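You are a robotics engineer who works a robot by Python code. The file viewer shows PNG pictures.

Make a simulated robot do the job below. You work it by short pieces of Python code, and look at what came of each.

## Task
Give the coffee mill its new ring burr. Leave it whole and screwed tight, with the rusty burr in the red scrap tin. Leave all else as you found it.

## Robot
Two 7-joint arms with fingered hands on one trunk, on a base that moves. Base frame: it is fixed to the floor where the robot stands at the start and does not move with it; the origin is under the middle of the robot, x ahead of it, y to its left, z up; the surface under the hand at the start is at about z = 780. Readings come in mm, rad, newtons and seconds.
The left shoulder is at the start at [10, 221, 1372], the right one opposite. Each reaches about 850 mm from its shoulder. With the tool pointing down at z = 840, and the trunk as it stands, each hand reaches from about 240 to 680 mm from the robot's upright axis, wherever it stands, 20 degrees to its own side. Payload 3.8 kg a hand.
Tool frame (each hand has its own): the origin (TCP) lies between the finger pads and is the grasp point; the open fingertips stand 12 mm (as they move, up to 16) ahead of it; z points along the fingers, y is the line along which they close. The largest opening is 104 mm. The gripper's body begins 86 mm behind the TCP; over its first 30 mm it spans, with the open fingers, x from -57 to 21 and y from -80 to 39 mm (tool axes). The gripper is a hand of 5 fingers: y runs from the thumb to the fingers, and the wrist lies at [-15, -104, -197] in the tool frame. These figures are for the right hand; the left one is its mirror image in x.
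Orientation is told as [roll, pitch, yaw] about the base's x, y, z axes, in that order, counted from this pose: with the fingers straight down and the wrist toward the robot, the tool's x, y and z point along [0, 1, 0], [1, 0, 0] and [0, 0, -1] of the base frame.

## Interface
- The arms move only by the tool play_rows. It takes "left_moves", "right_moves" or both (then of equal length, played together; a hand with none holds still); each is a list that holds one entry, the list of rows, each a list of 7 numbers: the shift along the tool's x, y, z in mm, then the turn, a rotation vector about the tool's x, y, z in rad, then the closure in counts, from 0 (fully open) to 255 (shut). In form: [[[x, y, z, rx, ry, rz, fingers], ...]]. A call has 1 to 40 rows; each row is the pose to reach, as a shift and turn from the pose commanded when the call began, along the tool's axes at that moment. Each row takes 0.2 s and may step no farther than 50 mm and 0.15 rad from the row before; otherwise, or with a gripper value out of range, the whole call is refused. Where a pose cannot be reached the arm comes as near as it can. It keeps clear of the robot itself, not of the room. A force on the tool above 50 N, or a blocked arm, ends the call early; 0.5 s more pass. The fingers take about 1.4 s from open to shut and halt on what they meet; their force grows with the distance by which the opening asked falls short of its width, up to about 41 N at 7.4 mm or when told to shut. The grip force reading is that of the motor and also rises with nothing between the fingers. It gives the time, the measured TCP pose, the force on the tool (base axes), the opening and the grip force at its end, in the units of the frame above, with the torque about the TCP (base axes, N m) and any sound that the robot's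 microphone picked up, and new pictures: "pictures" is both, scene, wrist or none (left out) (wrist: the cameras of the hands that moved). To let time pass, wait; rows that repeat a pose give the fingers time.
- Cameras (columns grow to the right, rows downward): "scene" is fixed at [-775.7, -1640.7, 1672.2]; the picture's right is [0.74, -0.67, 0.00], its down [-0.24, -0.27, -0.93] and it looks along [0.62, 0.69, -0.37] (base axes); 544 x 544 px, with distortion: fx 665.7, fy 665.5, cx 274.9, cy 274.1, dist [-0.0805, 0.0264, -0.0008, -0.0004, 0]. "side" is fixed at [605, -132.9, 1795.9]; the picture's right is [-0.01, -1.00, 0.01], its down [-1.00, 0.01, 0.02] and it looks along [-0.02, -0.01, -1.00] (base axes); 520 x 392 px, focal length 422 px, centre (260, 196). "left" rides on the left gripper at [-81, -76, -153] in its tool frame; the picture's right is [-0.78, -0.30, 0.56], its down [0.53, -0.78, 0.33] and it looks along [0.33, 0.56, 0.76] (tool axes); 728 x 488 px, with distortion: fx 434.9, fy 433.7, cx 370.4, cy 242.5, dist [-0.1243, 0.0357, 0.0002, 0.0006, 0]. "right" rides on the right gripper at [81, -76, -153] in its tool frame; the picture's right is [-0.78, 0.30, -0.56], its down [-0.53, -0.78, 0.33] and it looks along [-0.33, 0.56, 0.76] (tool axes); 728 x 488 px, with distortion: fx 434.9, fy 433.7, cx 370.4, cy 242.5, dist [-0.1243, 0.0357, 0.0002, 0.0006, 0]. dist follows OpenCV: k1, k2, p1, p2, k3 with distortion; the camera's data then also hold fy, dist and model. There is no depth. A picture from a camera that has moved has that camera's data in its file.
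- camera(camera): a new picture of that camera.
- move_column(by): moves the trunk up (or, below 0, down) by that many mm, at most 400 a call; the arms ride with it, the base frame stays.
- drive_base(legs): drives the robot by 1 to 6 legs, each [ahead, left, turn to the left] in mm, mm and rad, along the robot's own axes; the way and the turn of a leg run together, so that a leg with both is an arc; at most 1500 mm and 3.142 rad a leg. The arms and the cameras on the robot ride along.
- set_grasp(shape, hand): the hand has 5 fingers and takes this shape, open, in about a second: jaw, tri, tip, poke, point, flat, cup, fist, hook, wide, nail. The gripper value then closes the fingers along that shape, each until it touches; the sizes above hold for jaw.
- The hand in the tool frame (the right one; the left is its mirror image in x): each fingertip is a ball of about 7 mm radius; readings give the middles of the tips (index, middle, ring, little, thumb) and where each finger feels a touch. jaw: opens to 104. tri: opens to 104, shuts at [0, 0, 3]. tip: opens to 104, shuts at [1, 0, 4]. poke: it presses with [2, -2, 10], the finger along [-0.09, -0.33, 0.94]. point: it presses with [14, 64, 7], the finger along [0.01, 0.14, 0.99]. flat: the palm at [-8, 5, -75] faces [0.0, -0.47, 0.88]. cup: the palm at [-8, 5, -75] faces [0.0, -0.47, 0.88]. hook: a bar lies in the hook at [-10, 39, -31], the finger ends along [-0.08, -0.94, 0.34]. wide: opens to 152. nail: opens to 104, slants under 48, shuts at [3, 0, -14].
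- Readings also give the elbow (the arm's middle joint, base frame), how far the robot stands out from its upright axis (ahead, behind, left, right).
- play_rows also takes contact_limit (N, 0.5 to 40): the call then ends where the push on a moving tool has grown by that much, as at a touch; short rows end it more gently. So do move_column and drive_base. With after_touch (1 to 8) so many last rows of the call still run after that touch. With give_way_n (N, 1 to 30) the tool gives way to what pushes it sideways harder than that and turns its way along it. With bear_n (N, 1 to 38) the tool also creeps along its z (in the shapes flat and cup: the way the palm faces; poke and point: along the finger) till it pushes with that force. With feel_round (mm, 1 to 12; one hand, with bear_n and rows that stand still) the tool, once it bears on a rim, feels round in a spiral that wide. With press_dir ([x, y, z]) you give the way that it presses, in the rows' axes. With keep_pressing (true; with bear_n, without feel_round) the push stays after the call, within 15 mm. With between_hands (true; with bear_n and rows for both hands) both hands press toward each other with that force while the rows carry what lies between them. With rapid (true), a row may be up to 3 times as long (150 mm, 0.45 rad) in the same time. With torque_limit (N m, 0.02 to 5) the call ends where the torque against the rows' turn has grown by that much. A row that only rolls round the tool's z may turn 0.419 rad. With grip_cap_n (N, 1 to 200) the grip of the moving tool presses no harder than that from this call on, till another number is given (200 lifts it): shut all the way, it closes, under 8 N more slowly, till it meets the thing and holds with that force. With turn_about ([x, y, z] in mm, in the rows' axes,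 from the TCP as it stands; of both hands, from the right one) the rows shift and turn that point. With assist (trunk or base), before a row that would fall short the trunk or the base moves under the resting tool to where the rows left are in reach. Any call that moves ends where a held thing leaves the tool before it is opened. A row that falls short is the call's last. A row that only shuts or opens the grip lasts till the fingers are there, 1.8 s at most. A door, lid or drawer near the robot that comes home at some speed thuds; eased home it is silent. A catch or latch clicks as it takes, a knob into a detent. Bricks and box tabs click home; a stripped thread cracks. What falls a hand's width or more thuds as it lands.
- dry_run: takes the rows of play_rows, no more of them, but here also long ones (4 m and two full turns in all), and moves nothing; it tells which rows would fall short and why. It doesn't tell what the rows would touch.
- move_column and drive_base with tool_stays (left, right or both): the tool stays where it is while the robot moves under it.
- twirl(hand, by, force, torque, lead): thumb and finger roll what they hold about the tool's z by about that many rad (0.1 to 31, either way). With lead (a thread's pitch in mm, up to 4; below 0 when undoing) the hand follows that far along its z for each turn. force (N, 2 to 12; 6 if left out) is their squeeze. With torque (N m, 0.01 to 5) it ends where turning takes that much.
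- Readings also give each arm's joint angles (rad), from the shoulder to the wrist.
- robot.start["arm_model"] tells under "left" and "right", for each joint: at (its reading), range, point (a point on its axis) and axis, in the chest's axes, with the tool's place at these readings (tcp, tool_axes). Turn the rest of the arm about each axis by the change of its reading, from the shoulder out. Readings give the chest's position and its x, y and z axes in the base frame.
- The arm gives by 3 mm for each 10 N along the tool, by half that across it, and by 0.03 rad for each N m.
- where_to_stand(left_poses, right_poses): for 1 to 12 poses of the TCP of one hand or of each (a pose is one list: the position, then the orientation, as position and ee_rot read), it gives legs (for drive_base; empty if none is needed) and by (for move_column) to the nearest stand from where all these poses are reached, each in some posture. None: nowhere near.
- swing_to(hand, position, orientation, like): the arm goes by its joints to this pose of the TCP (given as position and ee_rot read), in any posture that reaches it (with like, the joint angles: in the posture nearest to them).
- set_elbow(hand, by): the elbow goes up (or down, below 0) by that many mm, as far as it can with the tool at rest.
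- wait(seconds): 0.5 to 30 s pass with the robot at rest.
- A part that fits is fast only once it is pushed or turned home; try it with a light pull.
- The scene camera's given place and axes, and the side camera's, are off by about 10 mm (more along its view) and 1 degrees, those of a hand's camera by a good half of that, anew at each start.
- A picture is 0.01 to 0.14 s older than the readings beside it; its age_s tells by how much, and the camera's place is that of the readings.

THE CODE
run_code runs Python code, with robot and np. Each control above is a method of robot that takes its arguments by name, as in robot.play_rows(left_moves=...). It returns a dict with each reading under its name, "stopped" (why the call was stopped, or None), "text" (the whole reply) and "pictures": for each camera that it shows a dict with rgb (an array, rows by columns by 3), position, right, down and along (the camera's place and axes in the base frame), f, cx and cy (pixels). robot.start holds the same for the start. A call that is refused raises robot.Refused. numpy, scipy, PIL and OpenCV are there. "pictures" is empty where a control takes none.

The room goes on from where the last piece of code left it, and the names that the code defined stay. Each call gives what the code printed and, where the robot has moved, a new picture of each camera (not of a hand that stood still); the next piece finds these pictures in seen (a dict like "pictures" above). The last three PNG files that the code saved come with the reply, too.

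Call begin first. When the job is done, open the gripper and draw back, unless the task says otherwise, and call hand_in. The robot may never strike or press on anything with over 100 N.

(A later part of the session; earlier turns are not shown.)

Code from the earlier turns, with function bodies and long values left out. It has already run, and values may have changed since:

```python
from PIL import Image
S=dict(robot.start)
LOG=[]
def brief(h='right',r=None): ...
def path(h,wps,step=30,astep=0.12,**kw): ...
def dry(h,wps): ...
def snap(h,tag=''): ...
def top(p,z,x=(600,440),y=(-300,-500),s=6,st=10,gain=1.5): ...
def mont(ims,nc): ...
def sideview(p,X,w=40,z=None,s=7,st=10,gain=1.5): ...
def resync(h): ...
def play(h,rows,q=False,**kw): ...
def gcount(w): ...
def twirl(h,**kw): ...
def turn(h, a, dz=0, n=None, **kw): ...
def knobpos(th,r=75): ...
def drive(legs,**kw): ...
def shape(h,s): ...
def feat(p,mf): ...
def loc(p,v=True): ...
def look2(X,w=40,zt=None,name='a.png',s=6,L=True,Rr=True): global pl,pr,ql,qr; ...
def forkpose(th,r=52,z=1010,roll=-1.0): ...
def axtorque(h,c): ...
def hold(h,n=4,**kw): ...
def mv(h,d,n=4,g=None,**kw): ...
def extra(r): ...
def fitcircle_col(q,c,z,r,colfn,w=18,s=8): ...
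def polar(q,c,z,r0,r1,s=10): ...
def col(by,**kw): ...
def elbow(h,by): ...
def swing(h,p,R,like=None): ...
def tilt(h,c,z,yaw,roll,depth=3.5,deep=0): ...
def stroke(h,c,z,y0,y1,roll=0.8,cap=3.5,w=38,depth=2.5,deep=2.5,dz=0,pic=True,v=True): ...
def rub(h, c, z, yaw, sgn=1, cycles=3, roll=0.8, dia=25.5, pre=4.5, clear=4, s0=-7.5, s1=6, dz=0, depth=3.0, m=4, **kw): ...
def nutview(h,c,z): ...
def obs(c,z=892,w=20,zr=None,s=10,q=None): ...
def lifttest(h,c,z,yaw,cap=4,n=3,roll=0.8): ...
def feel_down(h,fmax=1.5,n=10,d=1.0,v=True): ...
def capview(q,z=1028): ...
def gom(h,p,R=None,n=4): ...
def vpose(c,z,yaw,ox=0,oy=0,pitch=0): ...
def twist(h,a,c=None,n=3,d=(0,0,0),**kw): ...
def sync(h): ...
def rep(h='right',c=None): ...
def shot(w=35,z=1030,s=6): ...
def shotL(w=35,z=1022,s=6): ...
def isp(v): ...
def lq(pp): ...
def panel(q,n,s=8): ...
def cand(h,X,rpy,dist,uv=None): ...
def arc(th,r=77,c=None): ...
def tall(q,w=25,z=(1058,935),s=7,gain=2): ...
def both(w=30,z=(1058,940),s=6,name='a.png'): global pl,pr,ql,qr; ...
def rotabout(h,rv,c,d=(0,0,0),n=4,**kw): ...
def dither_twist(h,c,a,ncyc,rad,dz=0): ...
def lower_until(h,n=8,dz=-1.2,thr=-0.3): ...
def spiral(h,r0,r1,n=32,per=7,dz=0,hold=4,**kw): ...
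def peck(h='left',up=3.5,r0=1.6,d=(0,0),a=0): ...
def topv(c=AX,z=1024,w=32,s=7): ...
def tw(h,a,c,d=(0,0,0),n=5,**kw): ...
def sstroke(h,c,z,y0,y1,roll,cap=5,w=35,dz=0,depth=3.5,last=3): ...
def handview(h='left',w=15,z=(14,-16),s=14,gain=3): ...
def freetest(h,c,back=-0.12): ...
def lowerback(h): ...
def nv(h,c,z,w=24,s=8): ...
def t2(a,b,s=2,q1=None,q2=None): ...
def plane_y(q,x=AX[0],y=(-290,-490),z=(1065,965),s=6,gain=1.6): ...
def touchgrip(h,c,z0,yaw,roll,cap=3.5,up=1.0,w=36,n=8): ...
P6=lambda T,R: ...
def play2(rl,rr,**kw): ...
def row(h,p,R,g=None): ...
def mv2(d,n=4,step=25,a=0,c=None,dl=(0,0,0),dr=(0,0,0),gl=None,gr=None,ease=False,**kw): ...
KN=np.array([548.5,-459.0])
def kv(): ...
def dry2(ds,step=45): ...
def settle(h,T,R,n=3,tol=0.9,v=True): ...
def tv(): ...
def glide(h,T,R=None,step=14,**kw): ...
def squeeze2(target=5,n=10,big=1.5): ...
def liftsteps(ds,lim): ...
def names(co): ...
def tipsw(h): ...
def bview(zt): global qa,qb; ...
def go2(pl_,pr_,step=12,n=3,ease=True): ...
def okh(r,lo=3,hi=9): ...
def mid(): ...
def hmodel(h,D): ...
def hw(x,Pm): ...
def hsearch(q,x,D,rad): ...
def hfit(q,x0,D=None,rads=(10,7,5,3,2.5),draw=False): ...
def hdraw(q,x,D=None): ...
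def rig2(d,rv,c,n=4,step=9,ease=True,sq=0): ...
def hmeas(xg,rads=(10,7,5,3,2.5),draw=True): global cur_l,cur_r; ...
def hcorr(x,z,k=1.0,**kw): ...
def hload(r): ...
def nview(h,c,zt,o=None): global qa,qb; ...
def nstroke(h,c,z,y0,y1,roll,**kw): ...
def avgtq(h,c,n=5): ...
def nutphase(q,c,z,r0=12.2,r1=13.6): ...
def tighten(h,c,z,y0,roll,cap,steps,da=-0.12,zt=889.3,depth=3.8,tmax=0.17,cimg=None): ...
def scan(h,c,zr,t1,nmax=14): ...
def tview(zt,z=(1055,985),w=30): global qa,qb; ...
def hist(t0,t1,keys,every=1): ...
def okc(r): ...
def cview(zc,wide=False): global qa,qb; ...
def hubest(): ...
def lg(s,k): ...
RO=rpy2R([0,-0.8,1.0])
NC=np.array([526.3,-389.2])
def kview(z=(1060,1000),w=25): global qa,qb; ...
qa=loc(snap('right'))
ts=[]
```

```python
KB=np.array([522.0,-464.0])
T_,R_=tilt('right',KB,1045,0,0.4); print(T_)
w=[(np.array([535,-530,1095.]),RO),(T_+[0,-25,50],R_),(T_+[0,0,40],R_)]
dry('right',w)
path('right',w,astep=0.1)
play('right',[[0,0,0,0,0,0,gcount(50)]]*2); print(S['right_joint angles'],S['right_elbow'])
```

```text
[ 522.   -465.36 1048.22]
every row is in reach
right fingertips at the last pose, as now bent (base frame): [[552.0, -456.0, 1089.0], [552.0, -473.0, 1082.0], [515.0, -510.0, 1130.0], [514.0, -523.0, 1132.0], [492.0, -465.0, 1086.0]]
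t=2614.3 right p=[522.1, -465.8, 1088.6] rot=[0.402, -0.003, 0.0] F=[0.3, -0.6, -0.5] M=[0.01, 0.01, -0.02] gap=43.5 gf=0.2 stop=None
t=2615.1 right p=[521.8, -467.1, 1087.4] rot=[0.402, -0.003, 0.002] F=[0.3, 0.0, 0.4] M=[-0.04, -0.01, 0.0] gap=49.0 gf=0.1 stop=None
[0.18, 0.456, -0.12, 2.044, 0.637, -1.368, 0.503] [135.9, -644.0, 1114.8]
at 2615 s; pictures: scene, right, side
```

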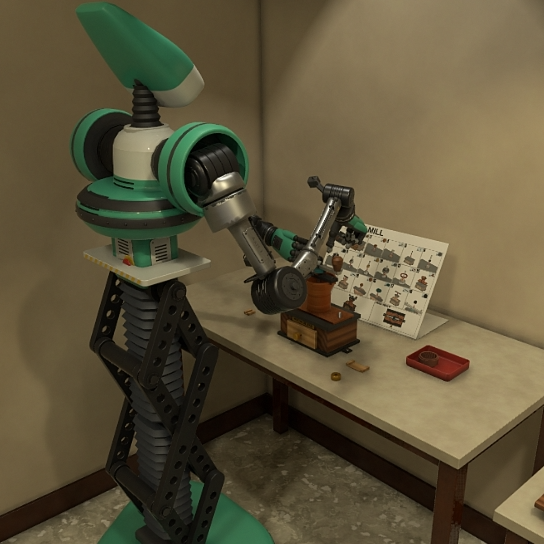

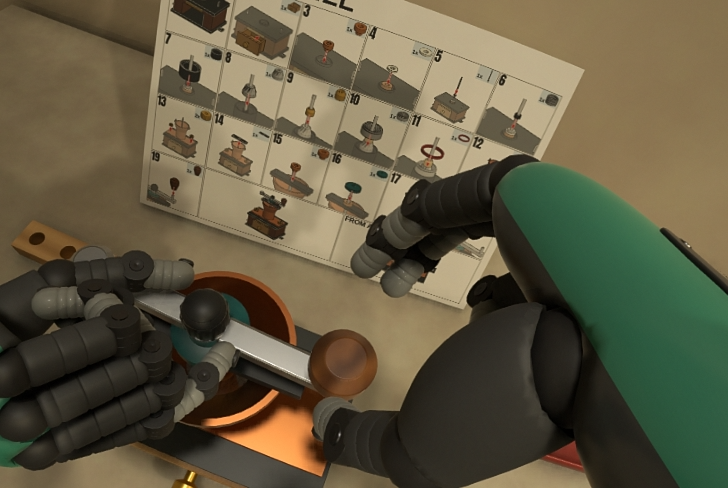

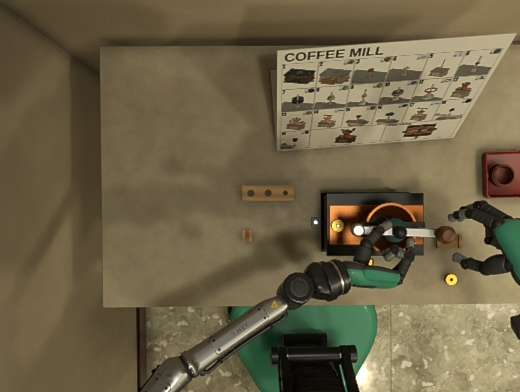

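```python
glide('right',T_+[0,0,15],R_)
settle('right',T_,R_)
mv('right',[0,0,0],g=gcount(31.5),n=5,grip_cap_n=5)
print(S.get('right_touch'))
mv('right',[2.5,0,0]); mv('right',[2,0,0])
qa=loc(snap('right'))
Image.fromarray(top(qa,1015.5,(570,485),(-330,-490),7,st=10)).save('/tmp/a.png')
```

```text
p [521.7, -464.3, 1065.4] Fm [-0.08, -0.2, -0.09] gap 49.0 
t=2616.6 right p=[522.0, -465.2, 1048.4] rot=[0.4, -0.002, 0.002] F=[0.9, 0.4, 0.2] M=[0.01, 0.05, -0.03] gap=49.0 gf=0.0 stop=None
  d [0 0 0] p [522.2, -464.9, 1047.7] Fm [0.18, -0.1, 0.2] M [-0.01, 0.0, -0.01] gap 28.2 1.1 
[[6.8, 15.0, 2.5], None, None, None, [-0.9, -16.6, 2.8]]
  d [2.5 0.  0. ] p [524.0, -465.8, 1048.4] Fm [0.29, 0.03, 0.06] M [0.0, -0.02, 0.01] gap 25.7 0.9 
  d [2 0 0] p [525.9, -465.1, 1049.0] Fm [-0.32, 0.15, 0.28] M [0.01, 0.01, 0.01] gap 25.4 1.0 
right n 2458 E [0.07 0.65 0.05] rot [-0.4   1.05 -1.02] tcp [ 525.83 -465.75 1048.95]
at 2621 s; pictures: scene, right, side, a.png
```

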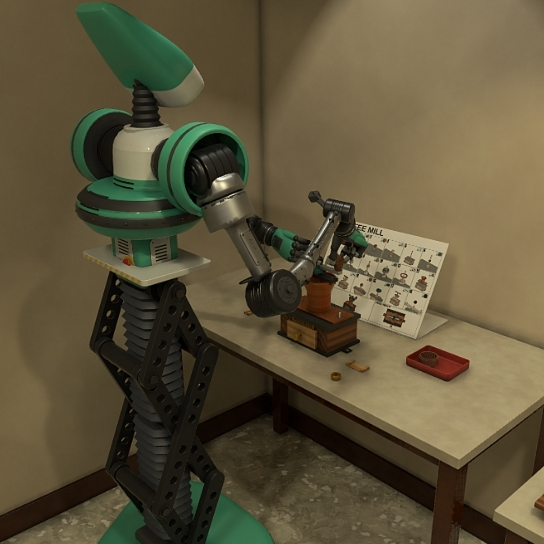

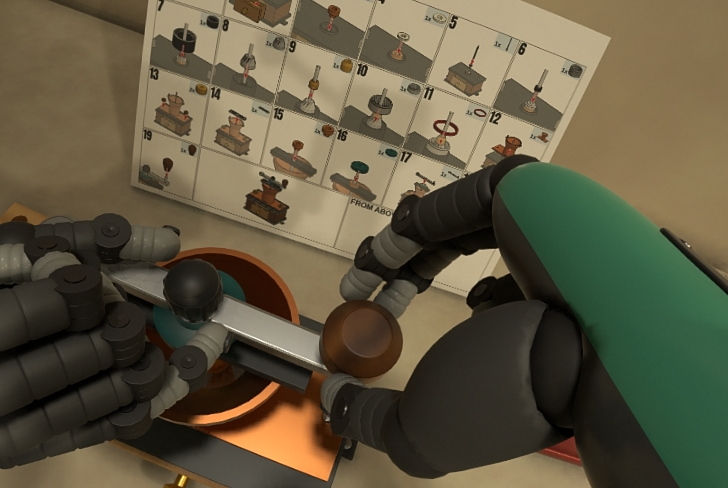

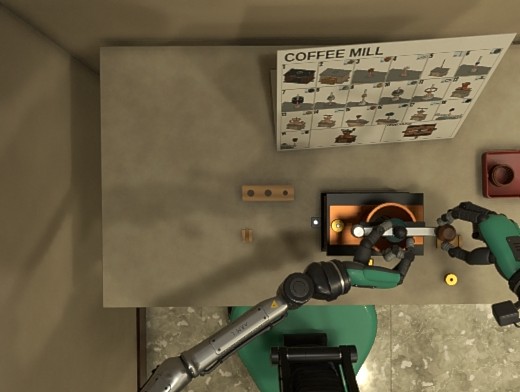

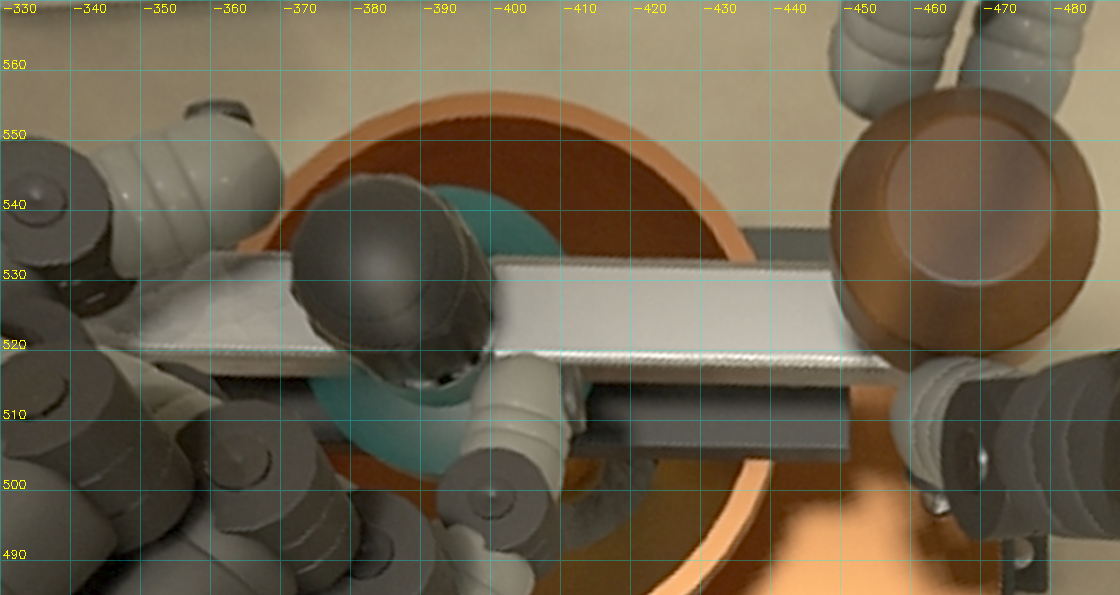

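```python
def capview():
    q=loc(snap('left'),v=False)
    return sideview(q,[NC[0],NC[1],1025],22,z=(1045,1005),s=10,st=5,gain=2.0)
ims=[capview()]
for i in range(4):
    ok=nstroke('left',NC,1027.3-0.15*i,-1.33,-2.3,-1.25,cap=4.5,dz=-0.2)
    ims.append(capview())
    if not ok: break
Image.fromarray(mont(ims,3)).save('/tmp/a.png')
```

```text
t 2626.0 z 1027.0 gap 23.0 20.9 Fm [-0.03, -0.06, 1.03] tz 0.041 oth [0.27, 0.51, 0.33] [(0.9, 4.1), (-0.2, 2.9)] [(-0.4, 4.5), (0.1, 3.0)] 
     j [-0.168, 0.363, -0.208] [524.6, -386.1, 1027.0]
t 2632.9 z 1028.2 gap 16.5 16.6 Fm [-0.53, -0.72, 0.82] tz 0.032 oth [-0.16, 0.78, -0.11] [(-0.5, 4.0), (0.3, 3.7)] [(-0.7, 4.2), (0.1, 3.7)] 
     j [-0.108, 0.368, -0.243] [523.8, -387.4, 1028.2]
t 2639.8 z 1027.0 gap 19.0 17.3 Fm [-0.73, 1.24, 0.58] tz 0.008 oth [-0.56, 0.1, 0.22] [(-0.4, 6.1), (0.0, 3.9)] [(0.7, 5.0), (-0.3, 5.5)] 
     j [-0.012, 0.358, -0.316] [523.6, -386.2, 1027.0]
t 2648.5 z 1028.2 gap 15.2 14.8 Fm [0.5, 0.2, 0.56] tz 0.037 oth [-0.35, 0.11, 0.12] [(-0.3, 5.4), (-0.1, 3.0)] [(0.0, 4.2), (-0.3, 4.2)] 
     j [0.094, 0.356, -0.394] [523.9, -386.9, 1028.2]
at 2649 s; pictures: scene, left, side, a.png
```

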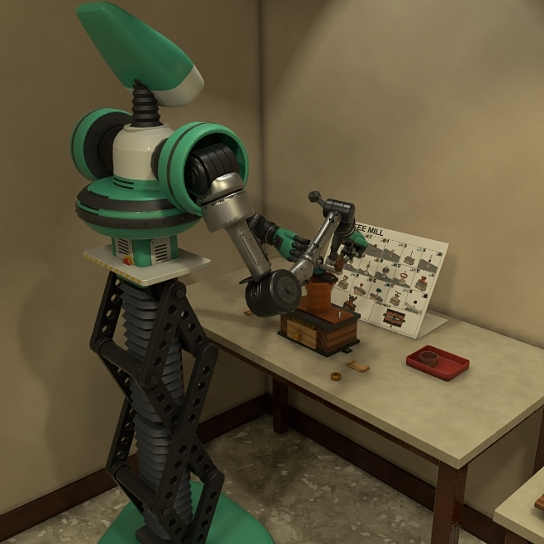

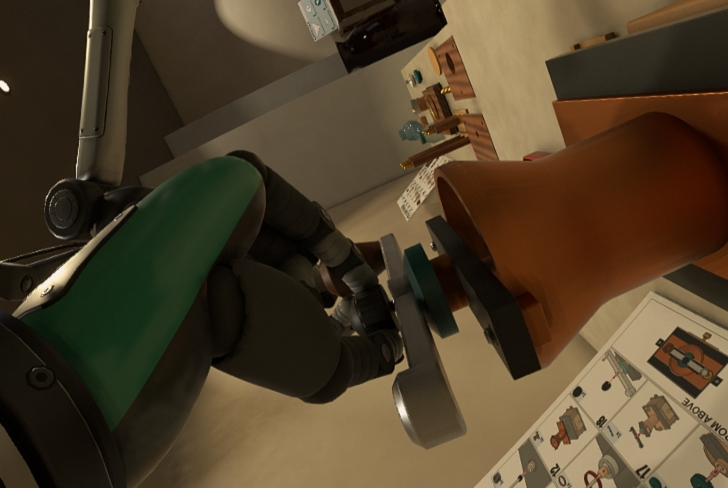

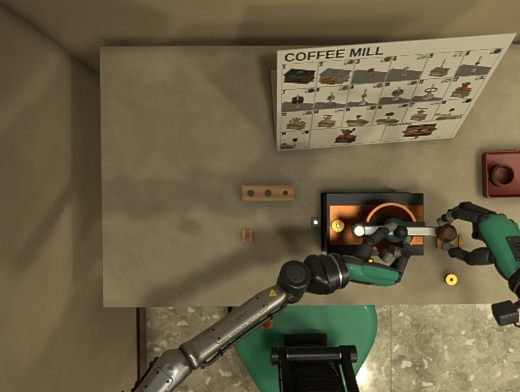

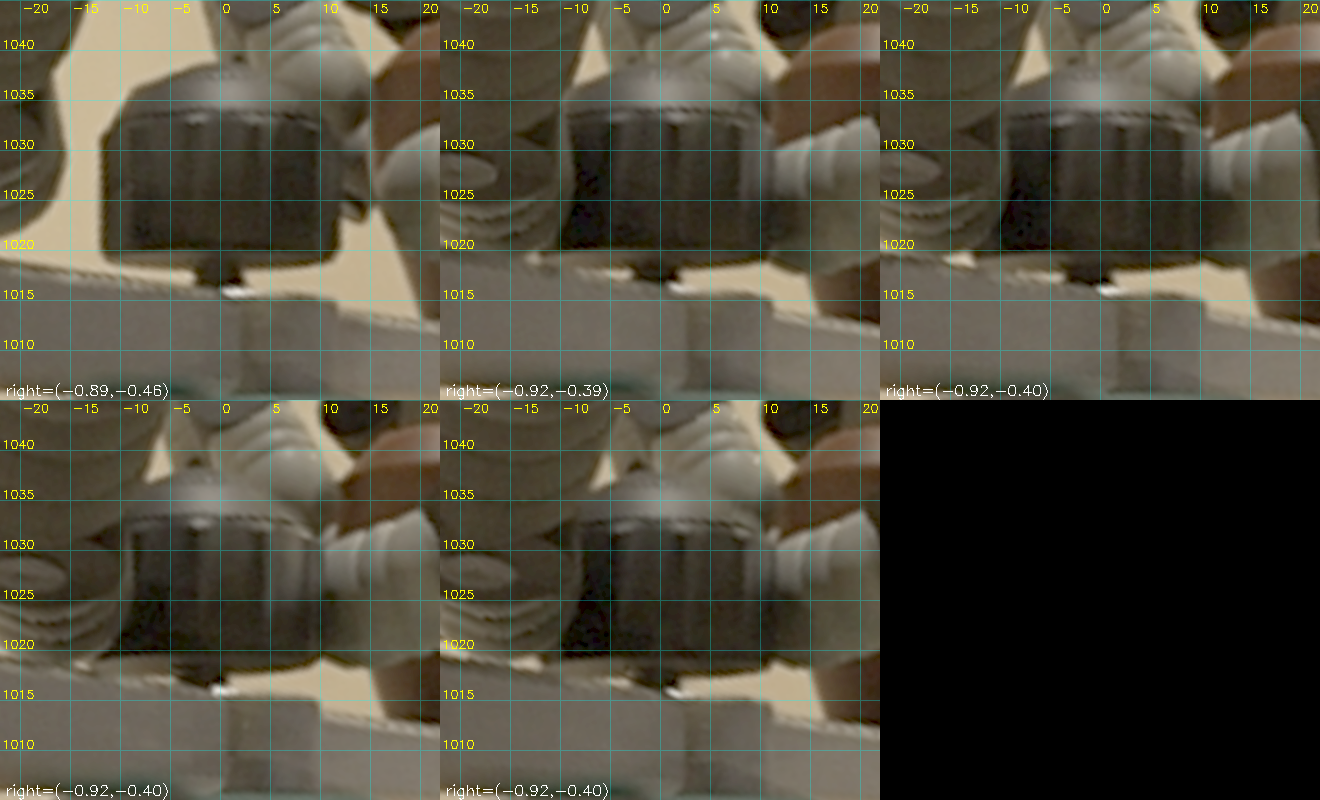

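```python
ims=[]
print(S['left_elbow'],S['left_joint angles'])
for i in range(4,11):
    ok=nstroke('left',NC,1027.3-0.15*i,-1.33,-2.3,-1.25,cap=4.5,dz=-0.2)
    ims.append(capview())
    if not ok or abs(S['left_joint angles'][4])>0.8: break
print(S['left_elbow'],S['left_joint angles'])
Image.fromarray(mont(ims,4)).save('/tmp/a.png')
```

```text
[291.0, 55.7, 1256.3] [1.124, 0.565, -1.768, 1.513, 0.094, 0.356, -0.394]
t 2656.7 z 1027.5 gap 22.1 20.8 Fm [0.11, 0.99, 1.09] tz 0.004 oth [-1.03, -0.35, -0.06] [(-0.9, 4.7), (0.4, 3.5)] [(1.0, 3.7), (1.7, 4.9)] 
     j [0.185, 0.375, -0.466] [522.5, -385.2, 1027.5]
t 2663.7 z 1027.4 gap 24.0 22.4 Fm [0.21, -0.37, 0.21] tz 0.037 oth [-0.72, 0.52, 0.0] [(0.2, 4.3), (0.0, 2.7)] [(-0.6, 4.4), (0.1, 2.8)] 
     j [0.29, 0.377, -0.534] [525.2, -387.5, 1027.4]
t 2671.7 z 1025.9 gap 21.1 20.4 Fm [0.72, 0.99, 0.26] tz 0.043 oth [-0.41, -0.16, 0.09] [(-1.1, 5.0), (0.4, 4.9)] [(0.6, 3.6), (0.3, 2.8)] 
     j [0.401, 0.374, -0.621] [524.2, -387.2, 1025.9]
t 2680.2 z 1027.7 gap 21.9 20.5 Fm [0.65, -1.36, 0.38] tz 0.020 oth [-0.32, 1.26, -0.09] [(-0.4, 2.5), (0.2, 3.4)] [(0.2, 3.0), (0.6, 3.5)] 
     j [-0.161, 0.36, -0.201] [523.4, -386.3, 1027.7]
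t 2687.2 z 1027.2 gap 20.2 20.8 Fm [0.18, -1.52, 0.57] tz 0.012 oth [0.18, 1.29, -0.12] [(-0.7, 2.7), (0.2, 2.1)] [(0.0, 4.8), (0.5, 1.3)] 
     j [-0.061, 0.361, -0.284] [525.1, -387.1, 1027.2]
t 2695.0 z 1027.8 gap 21.5 20.3 Fm [0.39, 0.03, -0.14] tz 0.023 oth [-0.45, 0.4, 0.05] [(-1.6, 4.1), (0.1, 3.4)] [(0.6, 4.1), (-0.1, 4.0)] 
     j [0.023, 0.361, -0.347] [523.3, -386.8, 1027.8]
t 2702.1 z 1026.9 gap 24.8 23.3 Fm [0.16, 0.22, 0.33] tz -0.003 oth [-0.3, 0.42, -0.11] [(0.4, 4.3), (0.2, 3.3)] [(0.4, 2.2), (0.2, 3.2)] 
     j [0.134, 0.365, -0.421] [524.9, -386.2, 1026.9]
[292.0, 57.0, 1257.6] [1.141, 0.56, -1.791, 1.504, 0.134, 0.365, -0.421]
at 2702 s; pictures: scene, left, side, a.png
```

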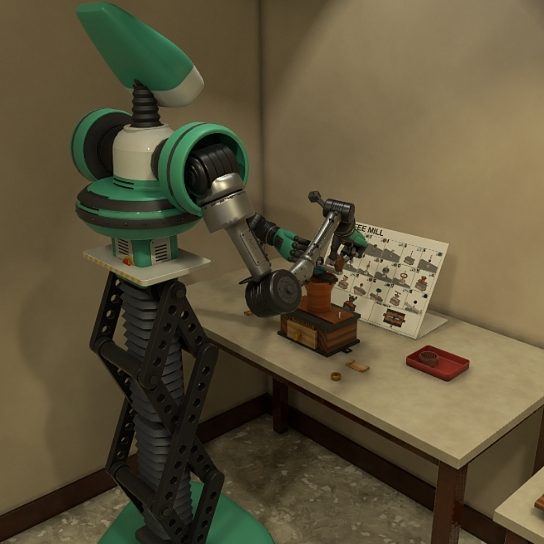

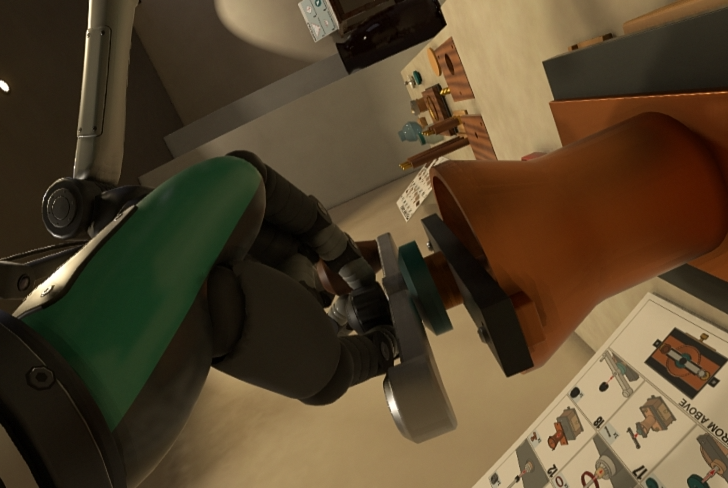

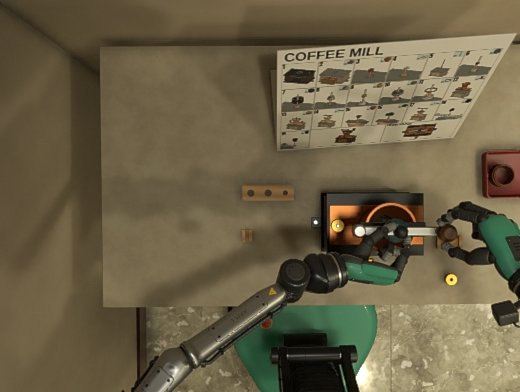

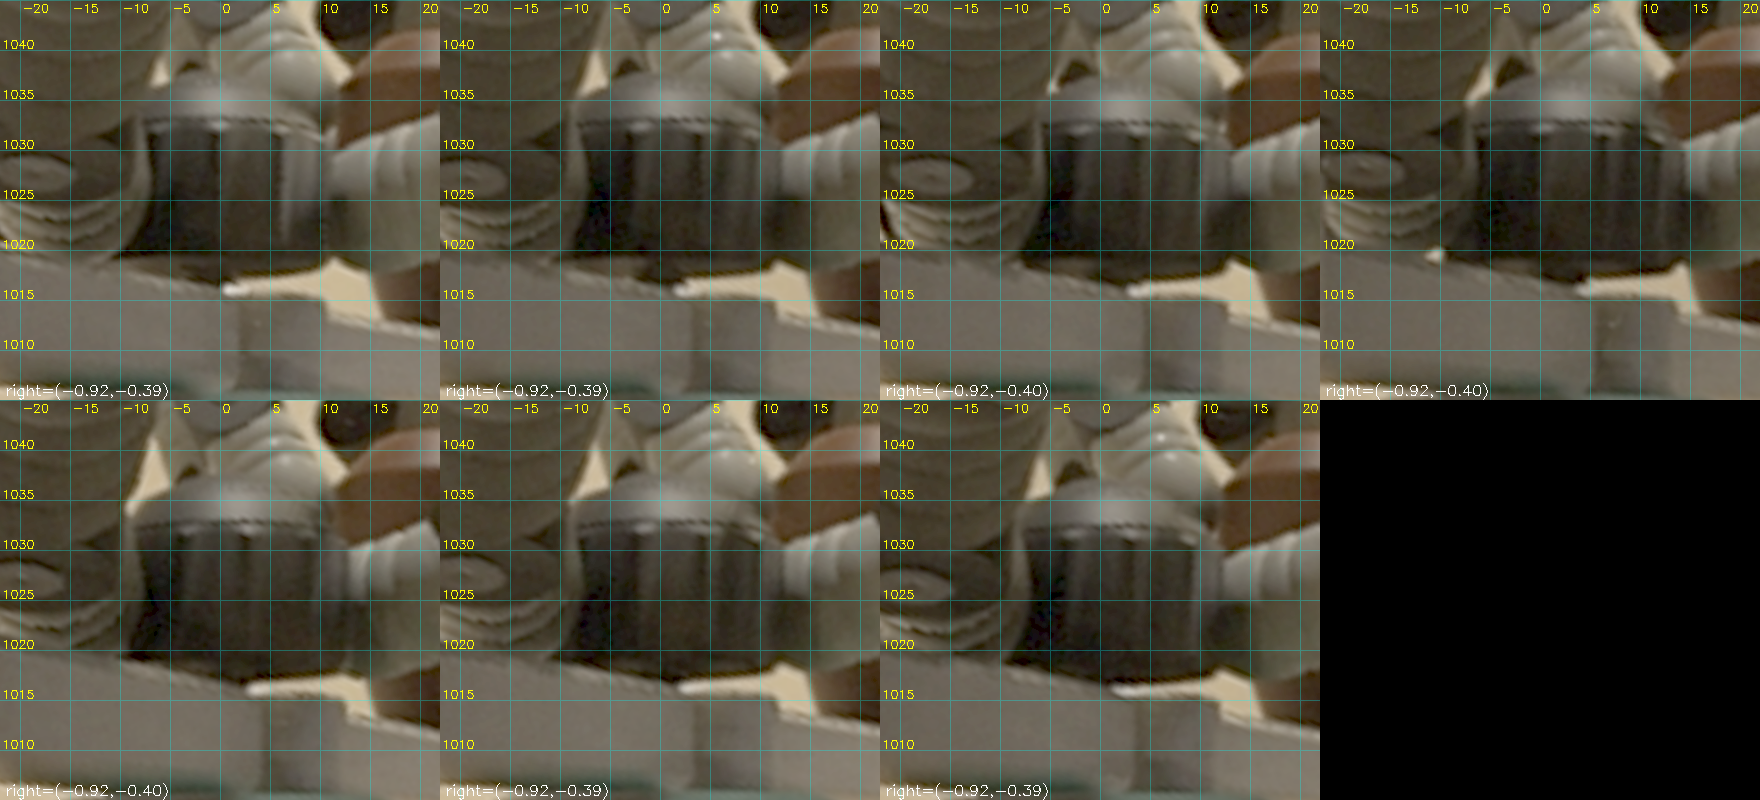

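```python
ims=[]
for i in range(11,19):
    ok=nstroke('left',NC,1027.3-0.14*i,-1.33,-2.3,-1.25,cap=4.5,dz=-0.2)
    ims.append(capview())
    if not ok or abs(S['left_joint angles'][4])>0.8 or axtorque('left',NC)>0.11: break
Image.fromarray(mont(ims,4)).save('/tmp/a.png')
```

```text
t 2709.2 z 1025.6 gap 21.7 22.4 Fm [-0.19, 0.74, 0.79] tz 0.047 oth [-0.14, -0.21, 0.24] [(-0.2, 4.1), (0.0, 4.4)] [(-0.4, 4.9), (1.2, 4.5)] 
     j [0.234, 0.365, -0.503] [524.9, -386.5, 1025.6]
t 2717.8 z 1026.6 gap 21.5 21.3 Fm [0.18, -0.86, 0.61] tz -0.013 oth [-0.11, 1.03, -0.06] [(0.1, 4.4), (0.3, 3.3)] [(-0.1, 3.3), (1.5, 2.3)] 
     j [0.33, 0.379, -0.578] [524.3, -386.4, 1026.6]
t 2725.6 z 1026.1 gap 24.5 24.5 Fm [0.06, -0.77, 0.0] tz 0.005 oth [-0.17, 0.82, -0.09] [(-1.3, 2.8), (-0.5, 2.8)] [(-0.7, 4.5), (0.2, 1.0)] 
     j [-0.127, 0.365, -0.241] [523.2, -386.2, 1026.1]
t 2733.0 z 1026.3 gap 21.7 22.4 Fm [0.82, -0.95, 0.45] tz 0.024 oth [-0.38, 1.04, -0.06] [(-0.9, 2.5), (0.2, 4.2)] [(-0.2, 3.6), (0.1, 3.9)] 
     j [-0.049, 0.365, -0.297] [524.4, -385.6, 1026.3]
t 2740.5 z 1026.7 gap 21.3 22.8 Fm [0.27, -1.05, 0.8] tz -0.026 oth [-0.01, 0.85, -0.03] [(-0.5, 3.2), (-1.0, 0.8)] [(0.0, 3.8), (-1.0, 1.9)] 
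     j [0.052, 0.363, -0.365] [523.2, -387.1, 1026.7]
t 2747.5 z 1025.6 gap 17.4 18.6 Fm [-0.28, -1.79, 0.2] tz -0.020 oth [-0.11, 1.02, 0.25] [(-0.5, 4.0), (0.7, 3.8)] [(-0.2, 4.2), (0.2, 4.6)] 
     j [0.168, 0.365, -0.457] [524.6, -385.5, 1025.6]
t 2754.1 z 1025.2 gap 21.3 20.7 Fm [-0.85, -0.4, 0.0] tz 0.052 oth [-0.45, 0.37, 0.07] [(0.0, 3.8), (0.3, 4.3)] [(1.0, 4.2), (-0.3, 1.7)] 
     j [0.272, 0.368, -0.539] [523.6, -387.4, 1025.2]
t 2762.2 z 1027.7 gap 18.1 17.7 Fm [-0.48, -1.43, 0.1] tz 0.012 oth [-0.67, 0.55, 0.0] [(-1.5, 4.1), (-0.1, 2.2)] [(-1.1, 3.8), (-0.6, 4.1)] 
     j [0.389, 0.386, -0.616] [524.7, -387.7, 1027.7]
at 2762 s; pictures: scene, right, left, side, a.png
```

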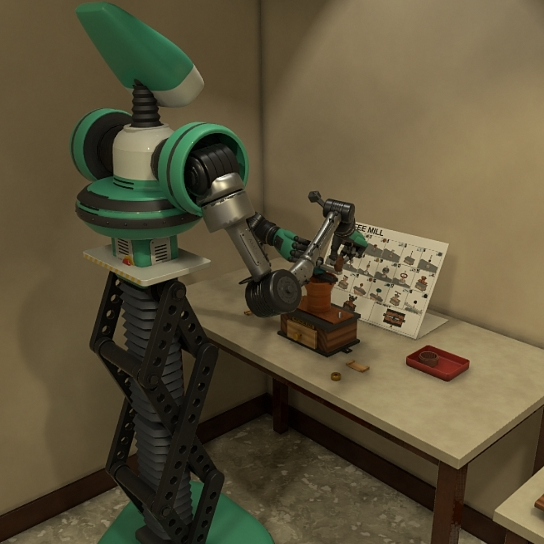

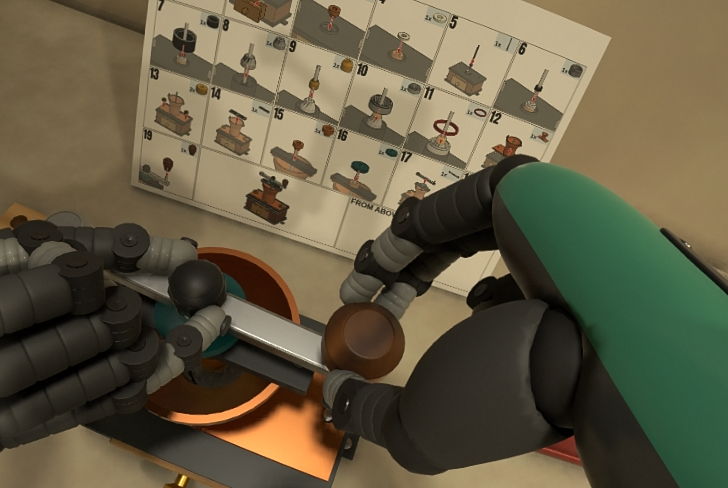

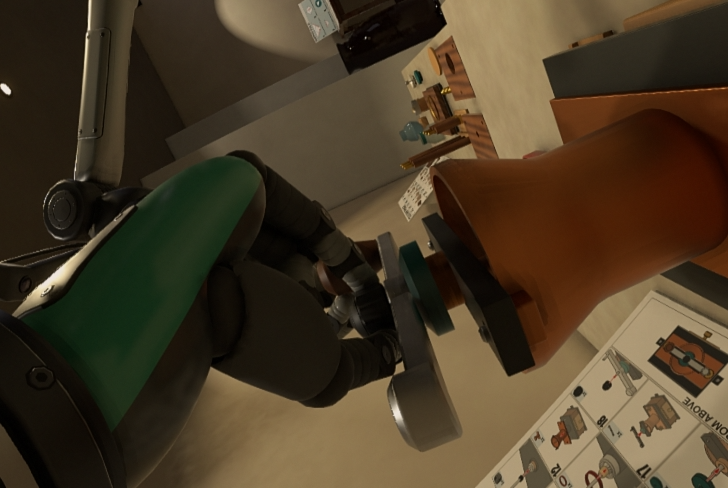

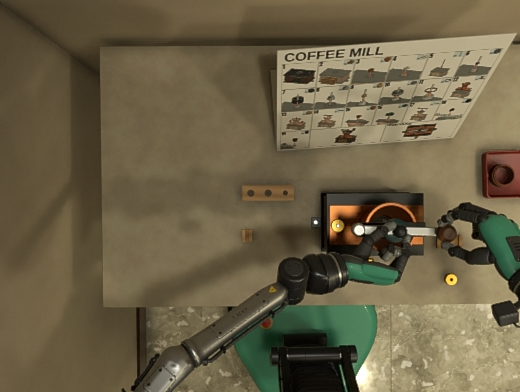

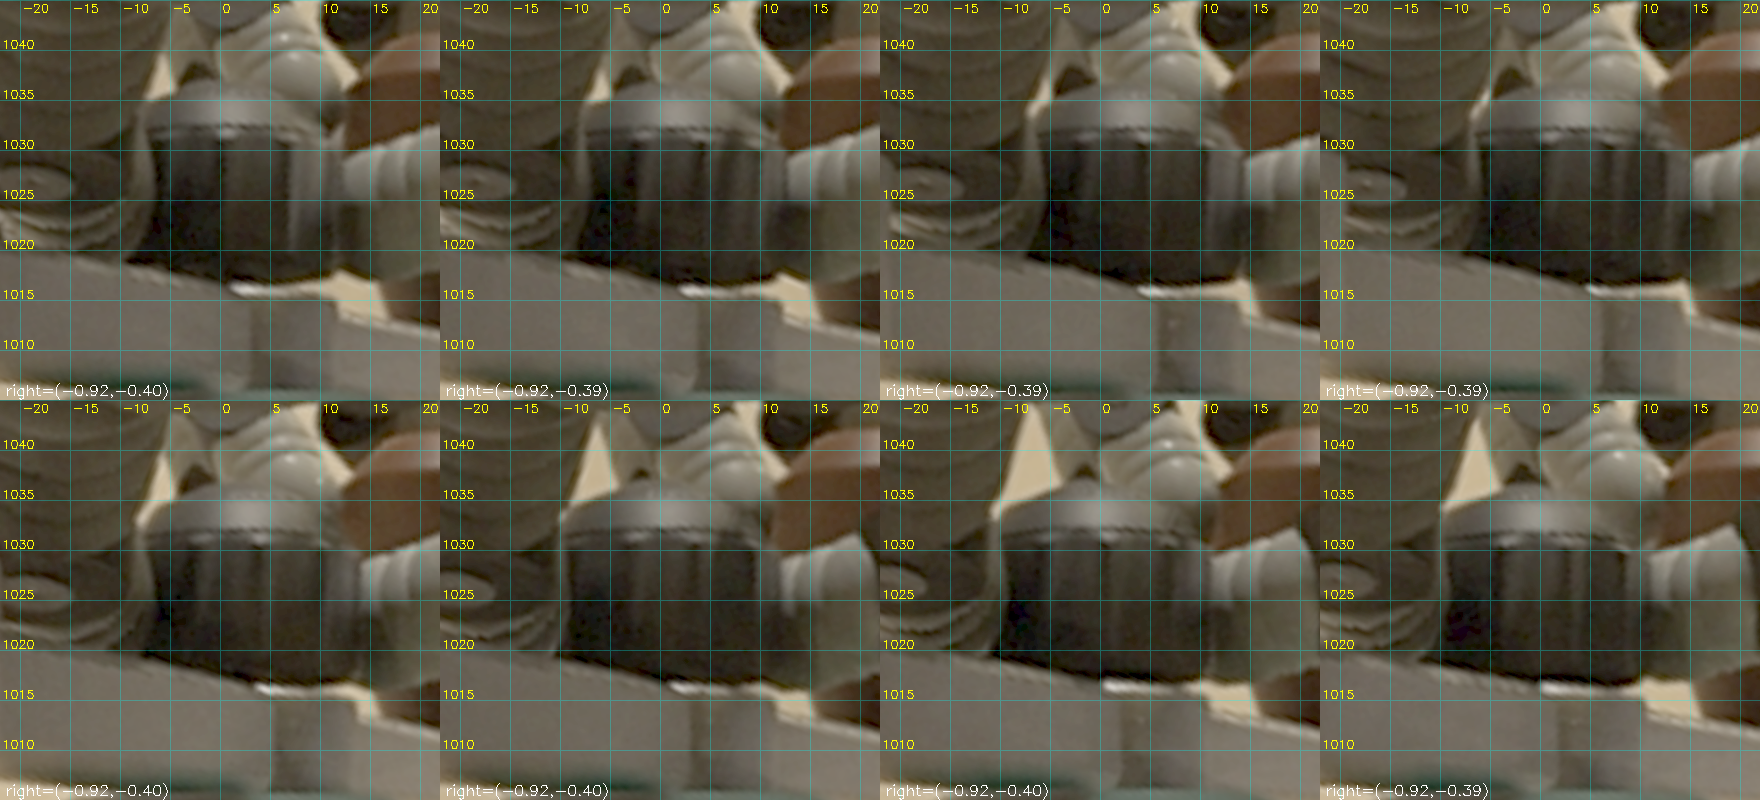

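```python
ims=[]
for i in range(19,27):
    ok=nstroke('left',NC,max(1027.3-0.14*i,1024.4),-1.33,-2.3,-1.25,cap=5,dz=-0.2)
    tq=avgtq('left',NC,3); print('      avg tq %.3f'%tq)
    ims.append(capview())
    if not ok or abs(S['left_joint angles'][4])>0.8 or tq>0.065: break
Image.fromarray(mont(ims,4)).save('/tmp/a.png')
```

```text
>> stopped in row 1 (right hand): the held thing left the tool; the commanded pose is now the measured one
t 2769.7 z 1025.9 gap 20.5 13.3 Fm [-5.35, 1.75, 1.76] tz -0.030 oth [-0.47, -0.03, -0.02] None [(3.0, 8.2), (3.2, 8.4)] 
     j [-0.15, 0.365, -0.213] [520.8, -385.9, 1025.9]
      avg tq 0.003
t 2778.4 z 1027.1 gap 22.0 13.9 Fm [-4.47, 4.83, 2.63] tz 0.012 oth [-0.07, -0.04, 0.04] [(-0.1, 4.4), (0.7, 2.7)] [(2.5, 9.1), (0.1, 4.6)] 
     j [-0.086, 0.368, -0.269] [521.5, -384.7, 1027.1]
      avg tq 0.010
at 2780 s; pictures: scene, right, left, side, a.png
```

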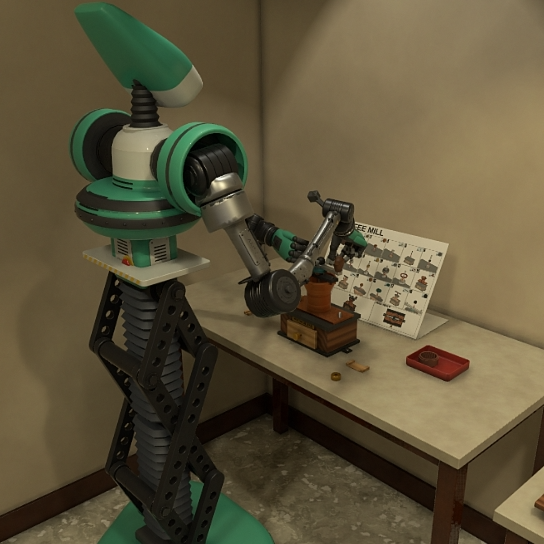

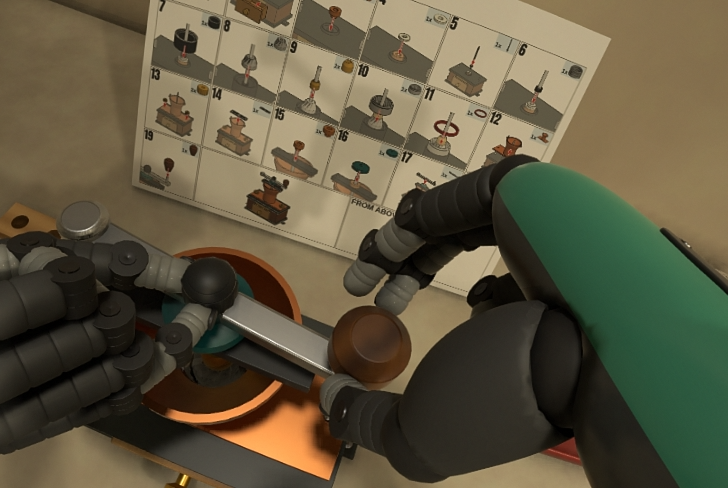

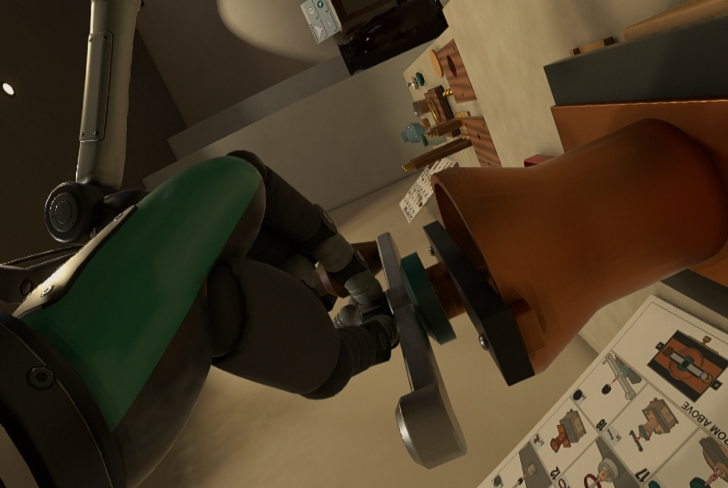

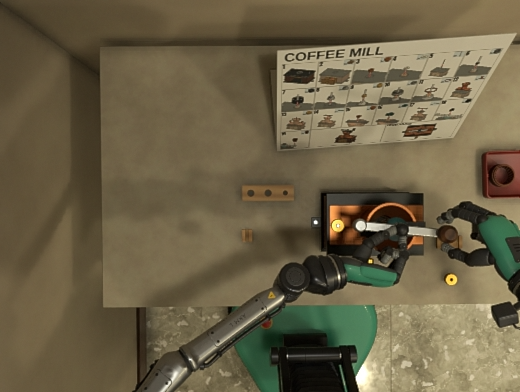

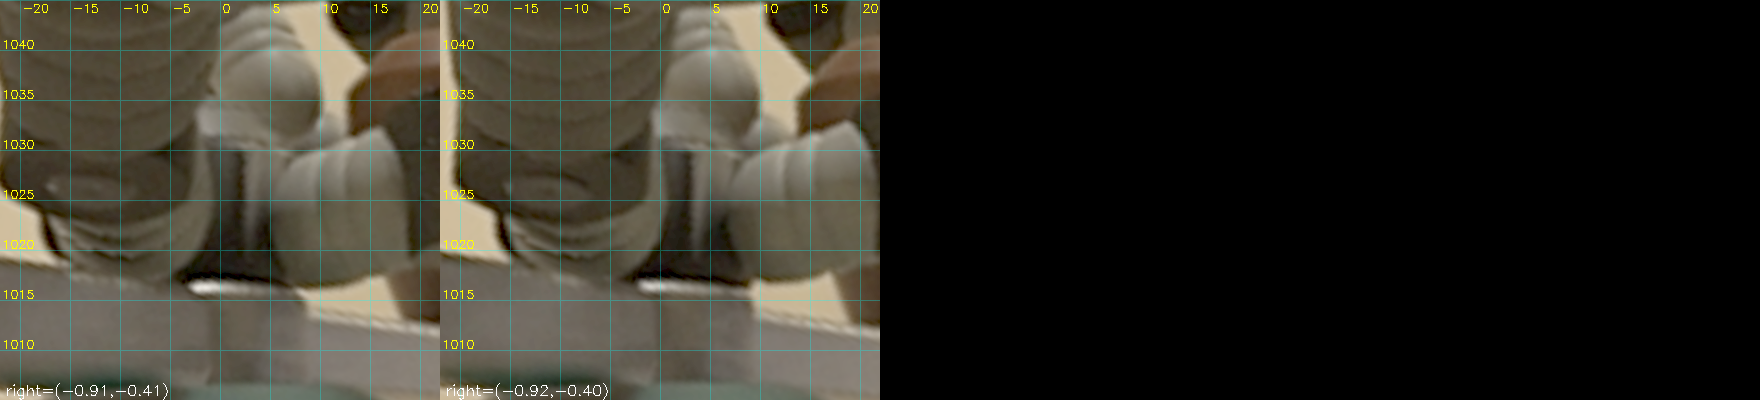

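```python
play('left',[[0,0,0,0,0,0,gcount(35)]]*3)
brief('right')
qa=loc(snap('right')); qb=loc(snap('left'))
Image.fromarray(np.vstack([top(qa,1015.5,(570,485),(-330,-490),7,st=10),top(qa,985,(570,485),(-330,-490),7,st=10)])).save('/tmp/a.png')
Image.fromarray(sideview(qb,[NC[0],NC[1],980],70,z=(1050,870),s=5,st=10,gain=2.0)).save('/tmp/b.png')
```

```text
t=2783.1 left p=[520.8, -385.0, 1025.4] rot=[1.25, 0.0, -2.301] F=[-0.1, 0.6, 0.2] M=[0.01, 0.01, -0.02] gap=33.9 gf=0.0 stop=None
t=2783.1 right p=[526.7, -465.8, 1047.4] rot=[0.4, -0.003, 0.002] F=[-0.7, 0.1, 0.3] M=[-0.02, -0.01, -0.04] gap=31.6 gf=0.1 stop=None
right n 2545 E [ 0.19  1.77 -0.03] rot [-1.15  1.4  -0.08] tcp [ 526.51 -467.57 1047.43]
left n 1202 E [2.18 0.1  0.66] rot [-1.76  0.67  1.61] tcp [ 518.62 -385.1  1024.74]
at 2783 s; pictures: scene, left, side, a.png, b.png
```

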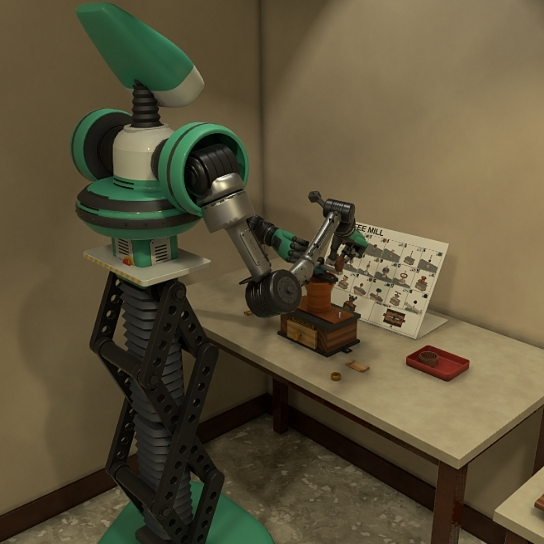

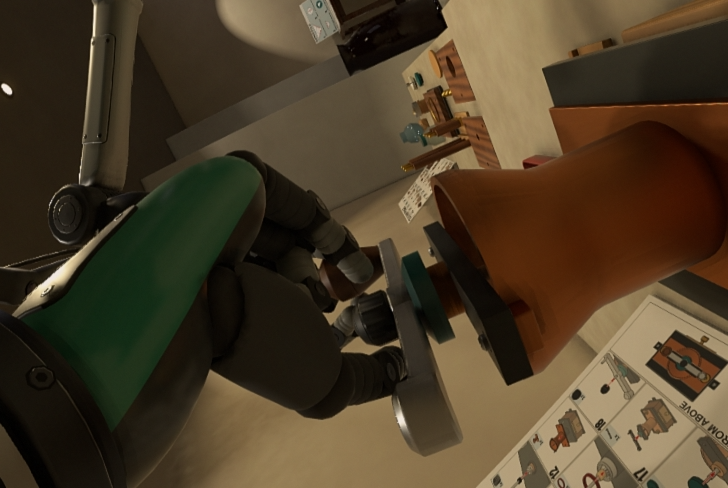

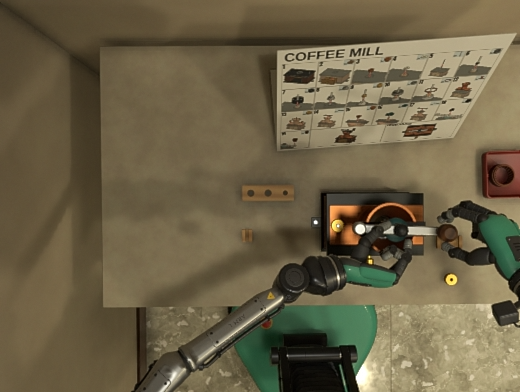

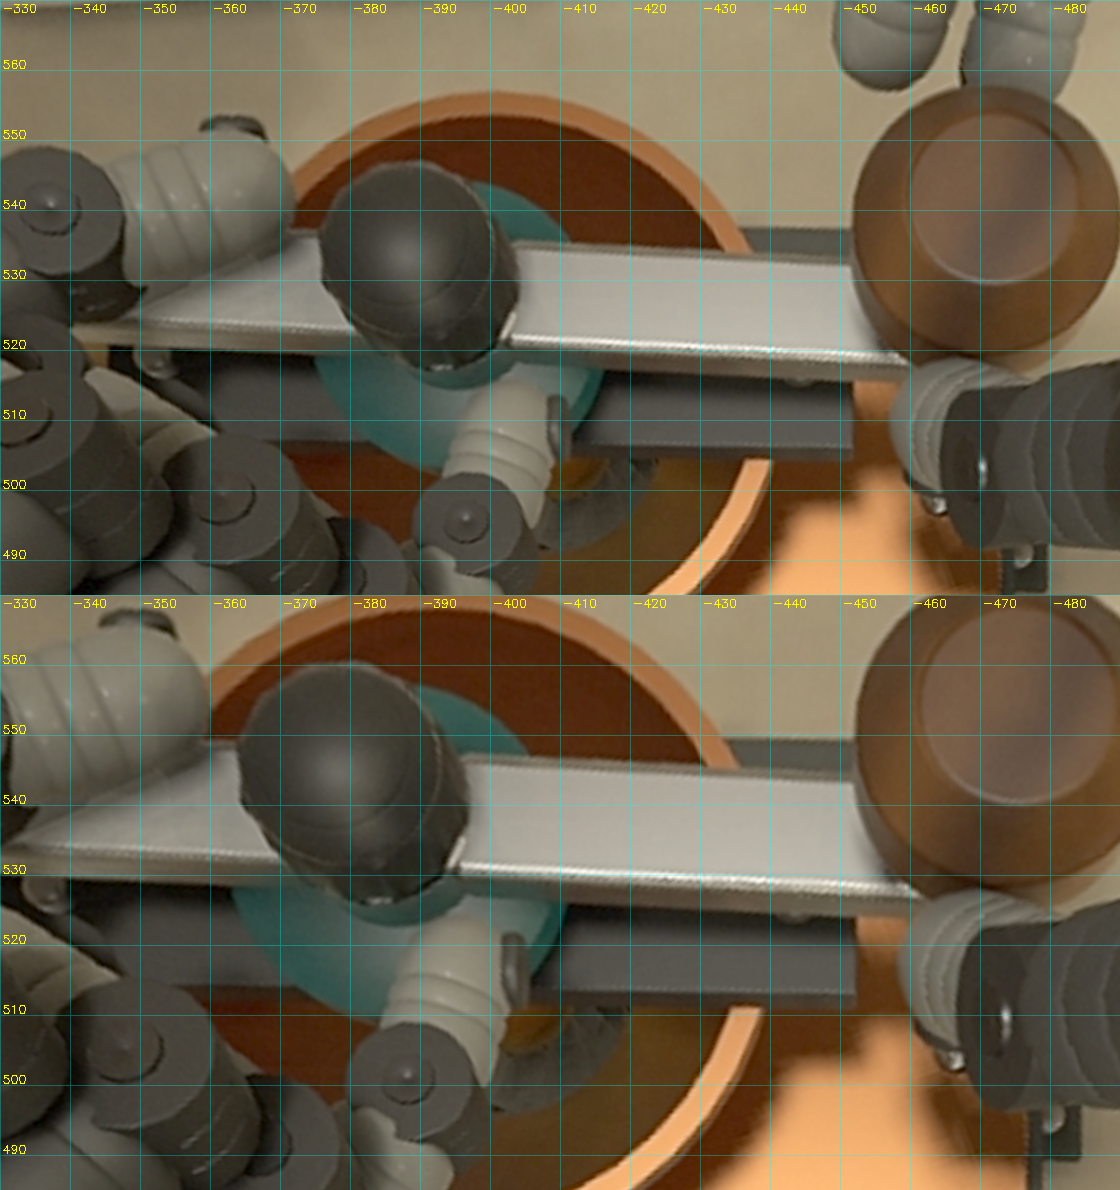

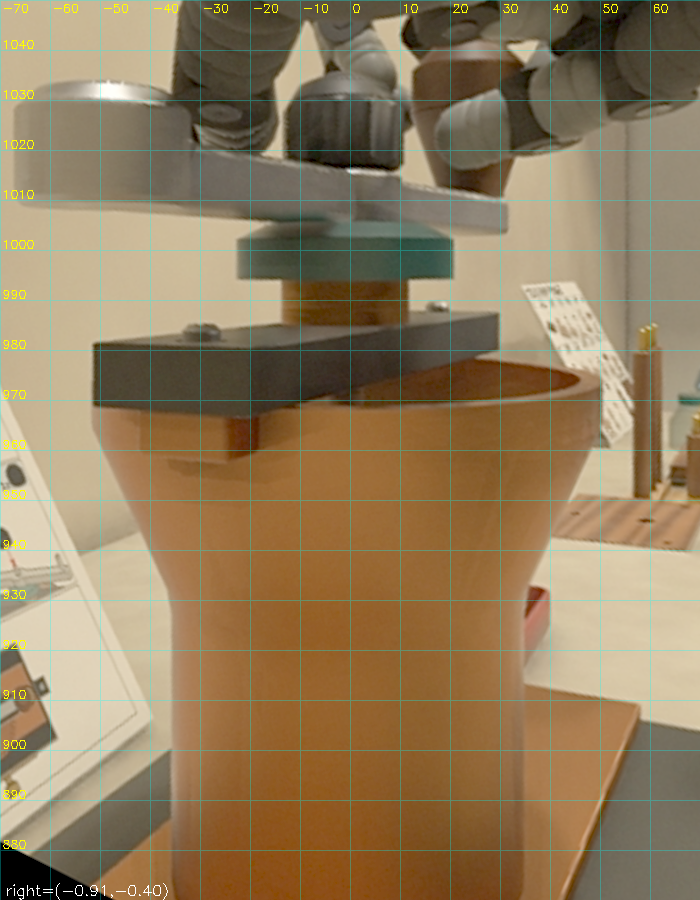

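```python
resync()
settle('right',T_+[4.0,-1.0,-1.0],R_)
NC2=np.array([527.3,-390.3])
ims=[]
for i in range(2):
    ok=nstroke('left',NC2,1024.6,-1.33,-2.3,-1.25,cap=4.5,dz=-0.2,depth=2.2)
    tq=avgtq('left',NC2,3); print('      avg tq %.3f'%tq)
    ims.append(capview())
    if not ok or S['left_finger_gap']<14.5 or tq>0.065: break
Image.fromarray(mont(ims,4)).save('/tmp/a.png')
```

```text
Traceback (most recent call last):
  File "code303", line 1, in <module>
    resync()
    ~~~~~~^^
TypeError: resync() missing 1 required positional argument: 'h'
at 2783 s; pictures: none, as the robot has not moved
```

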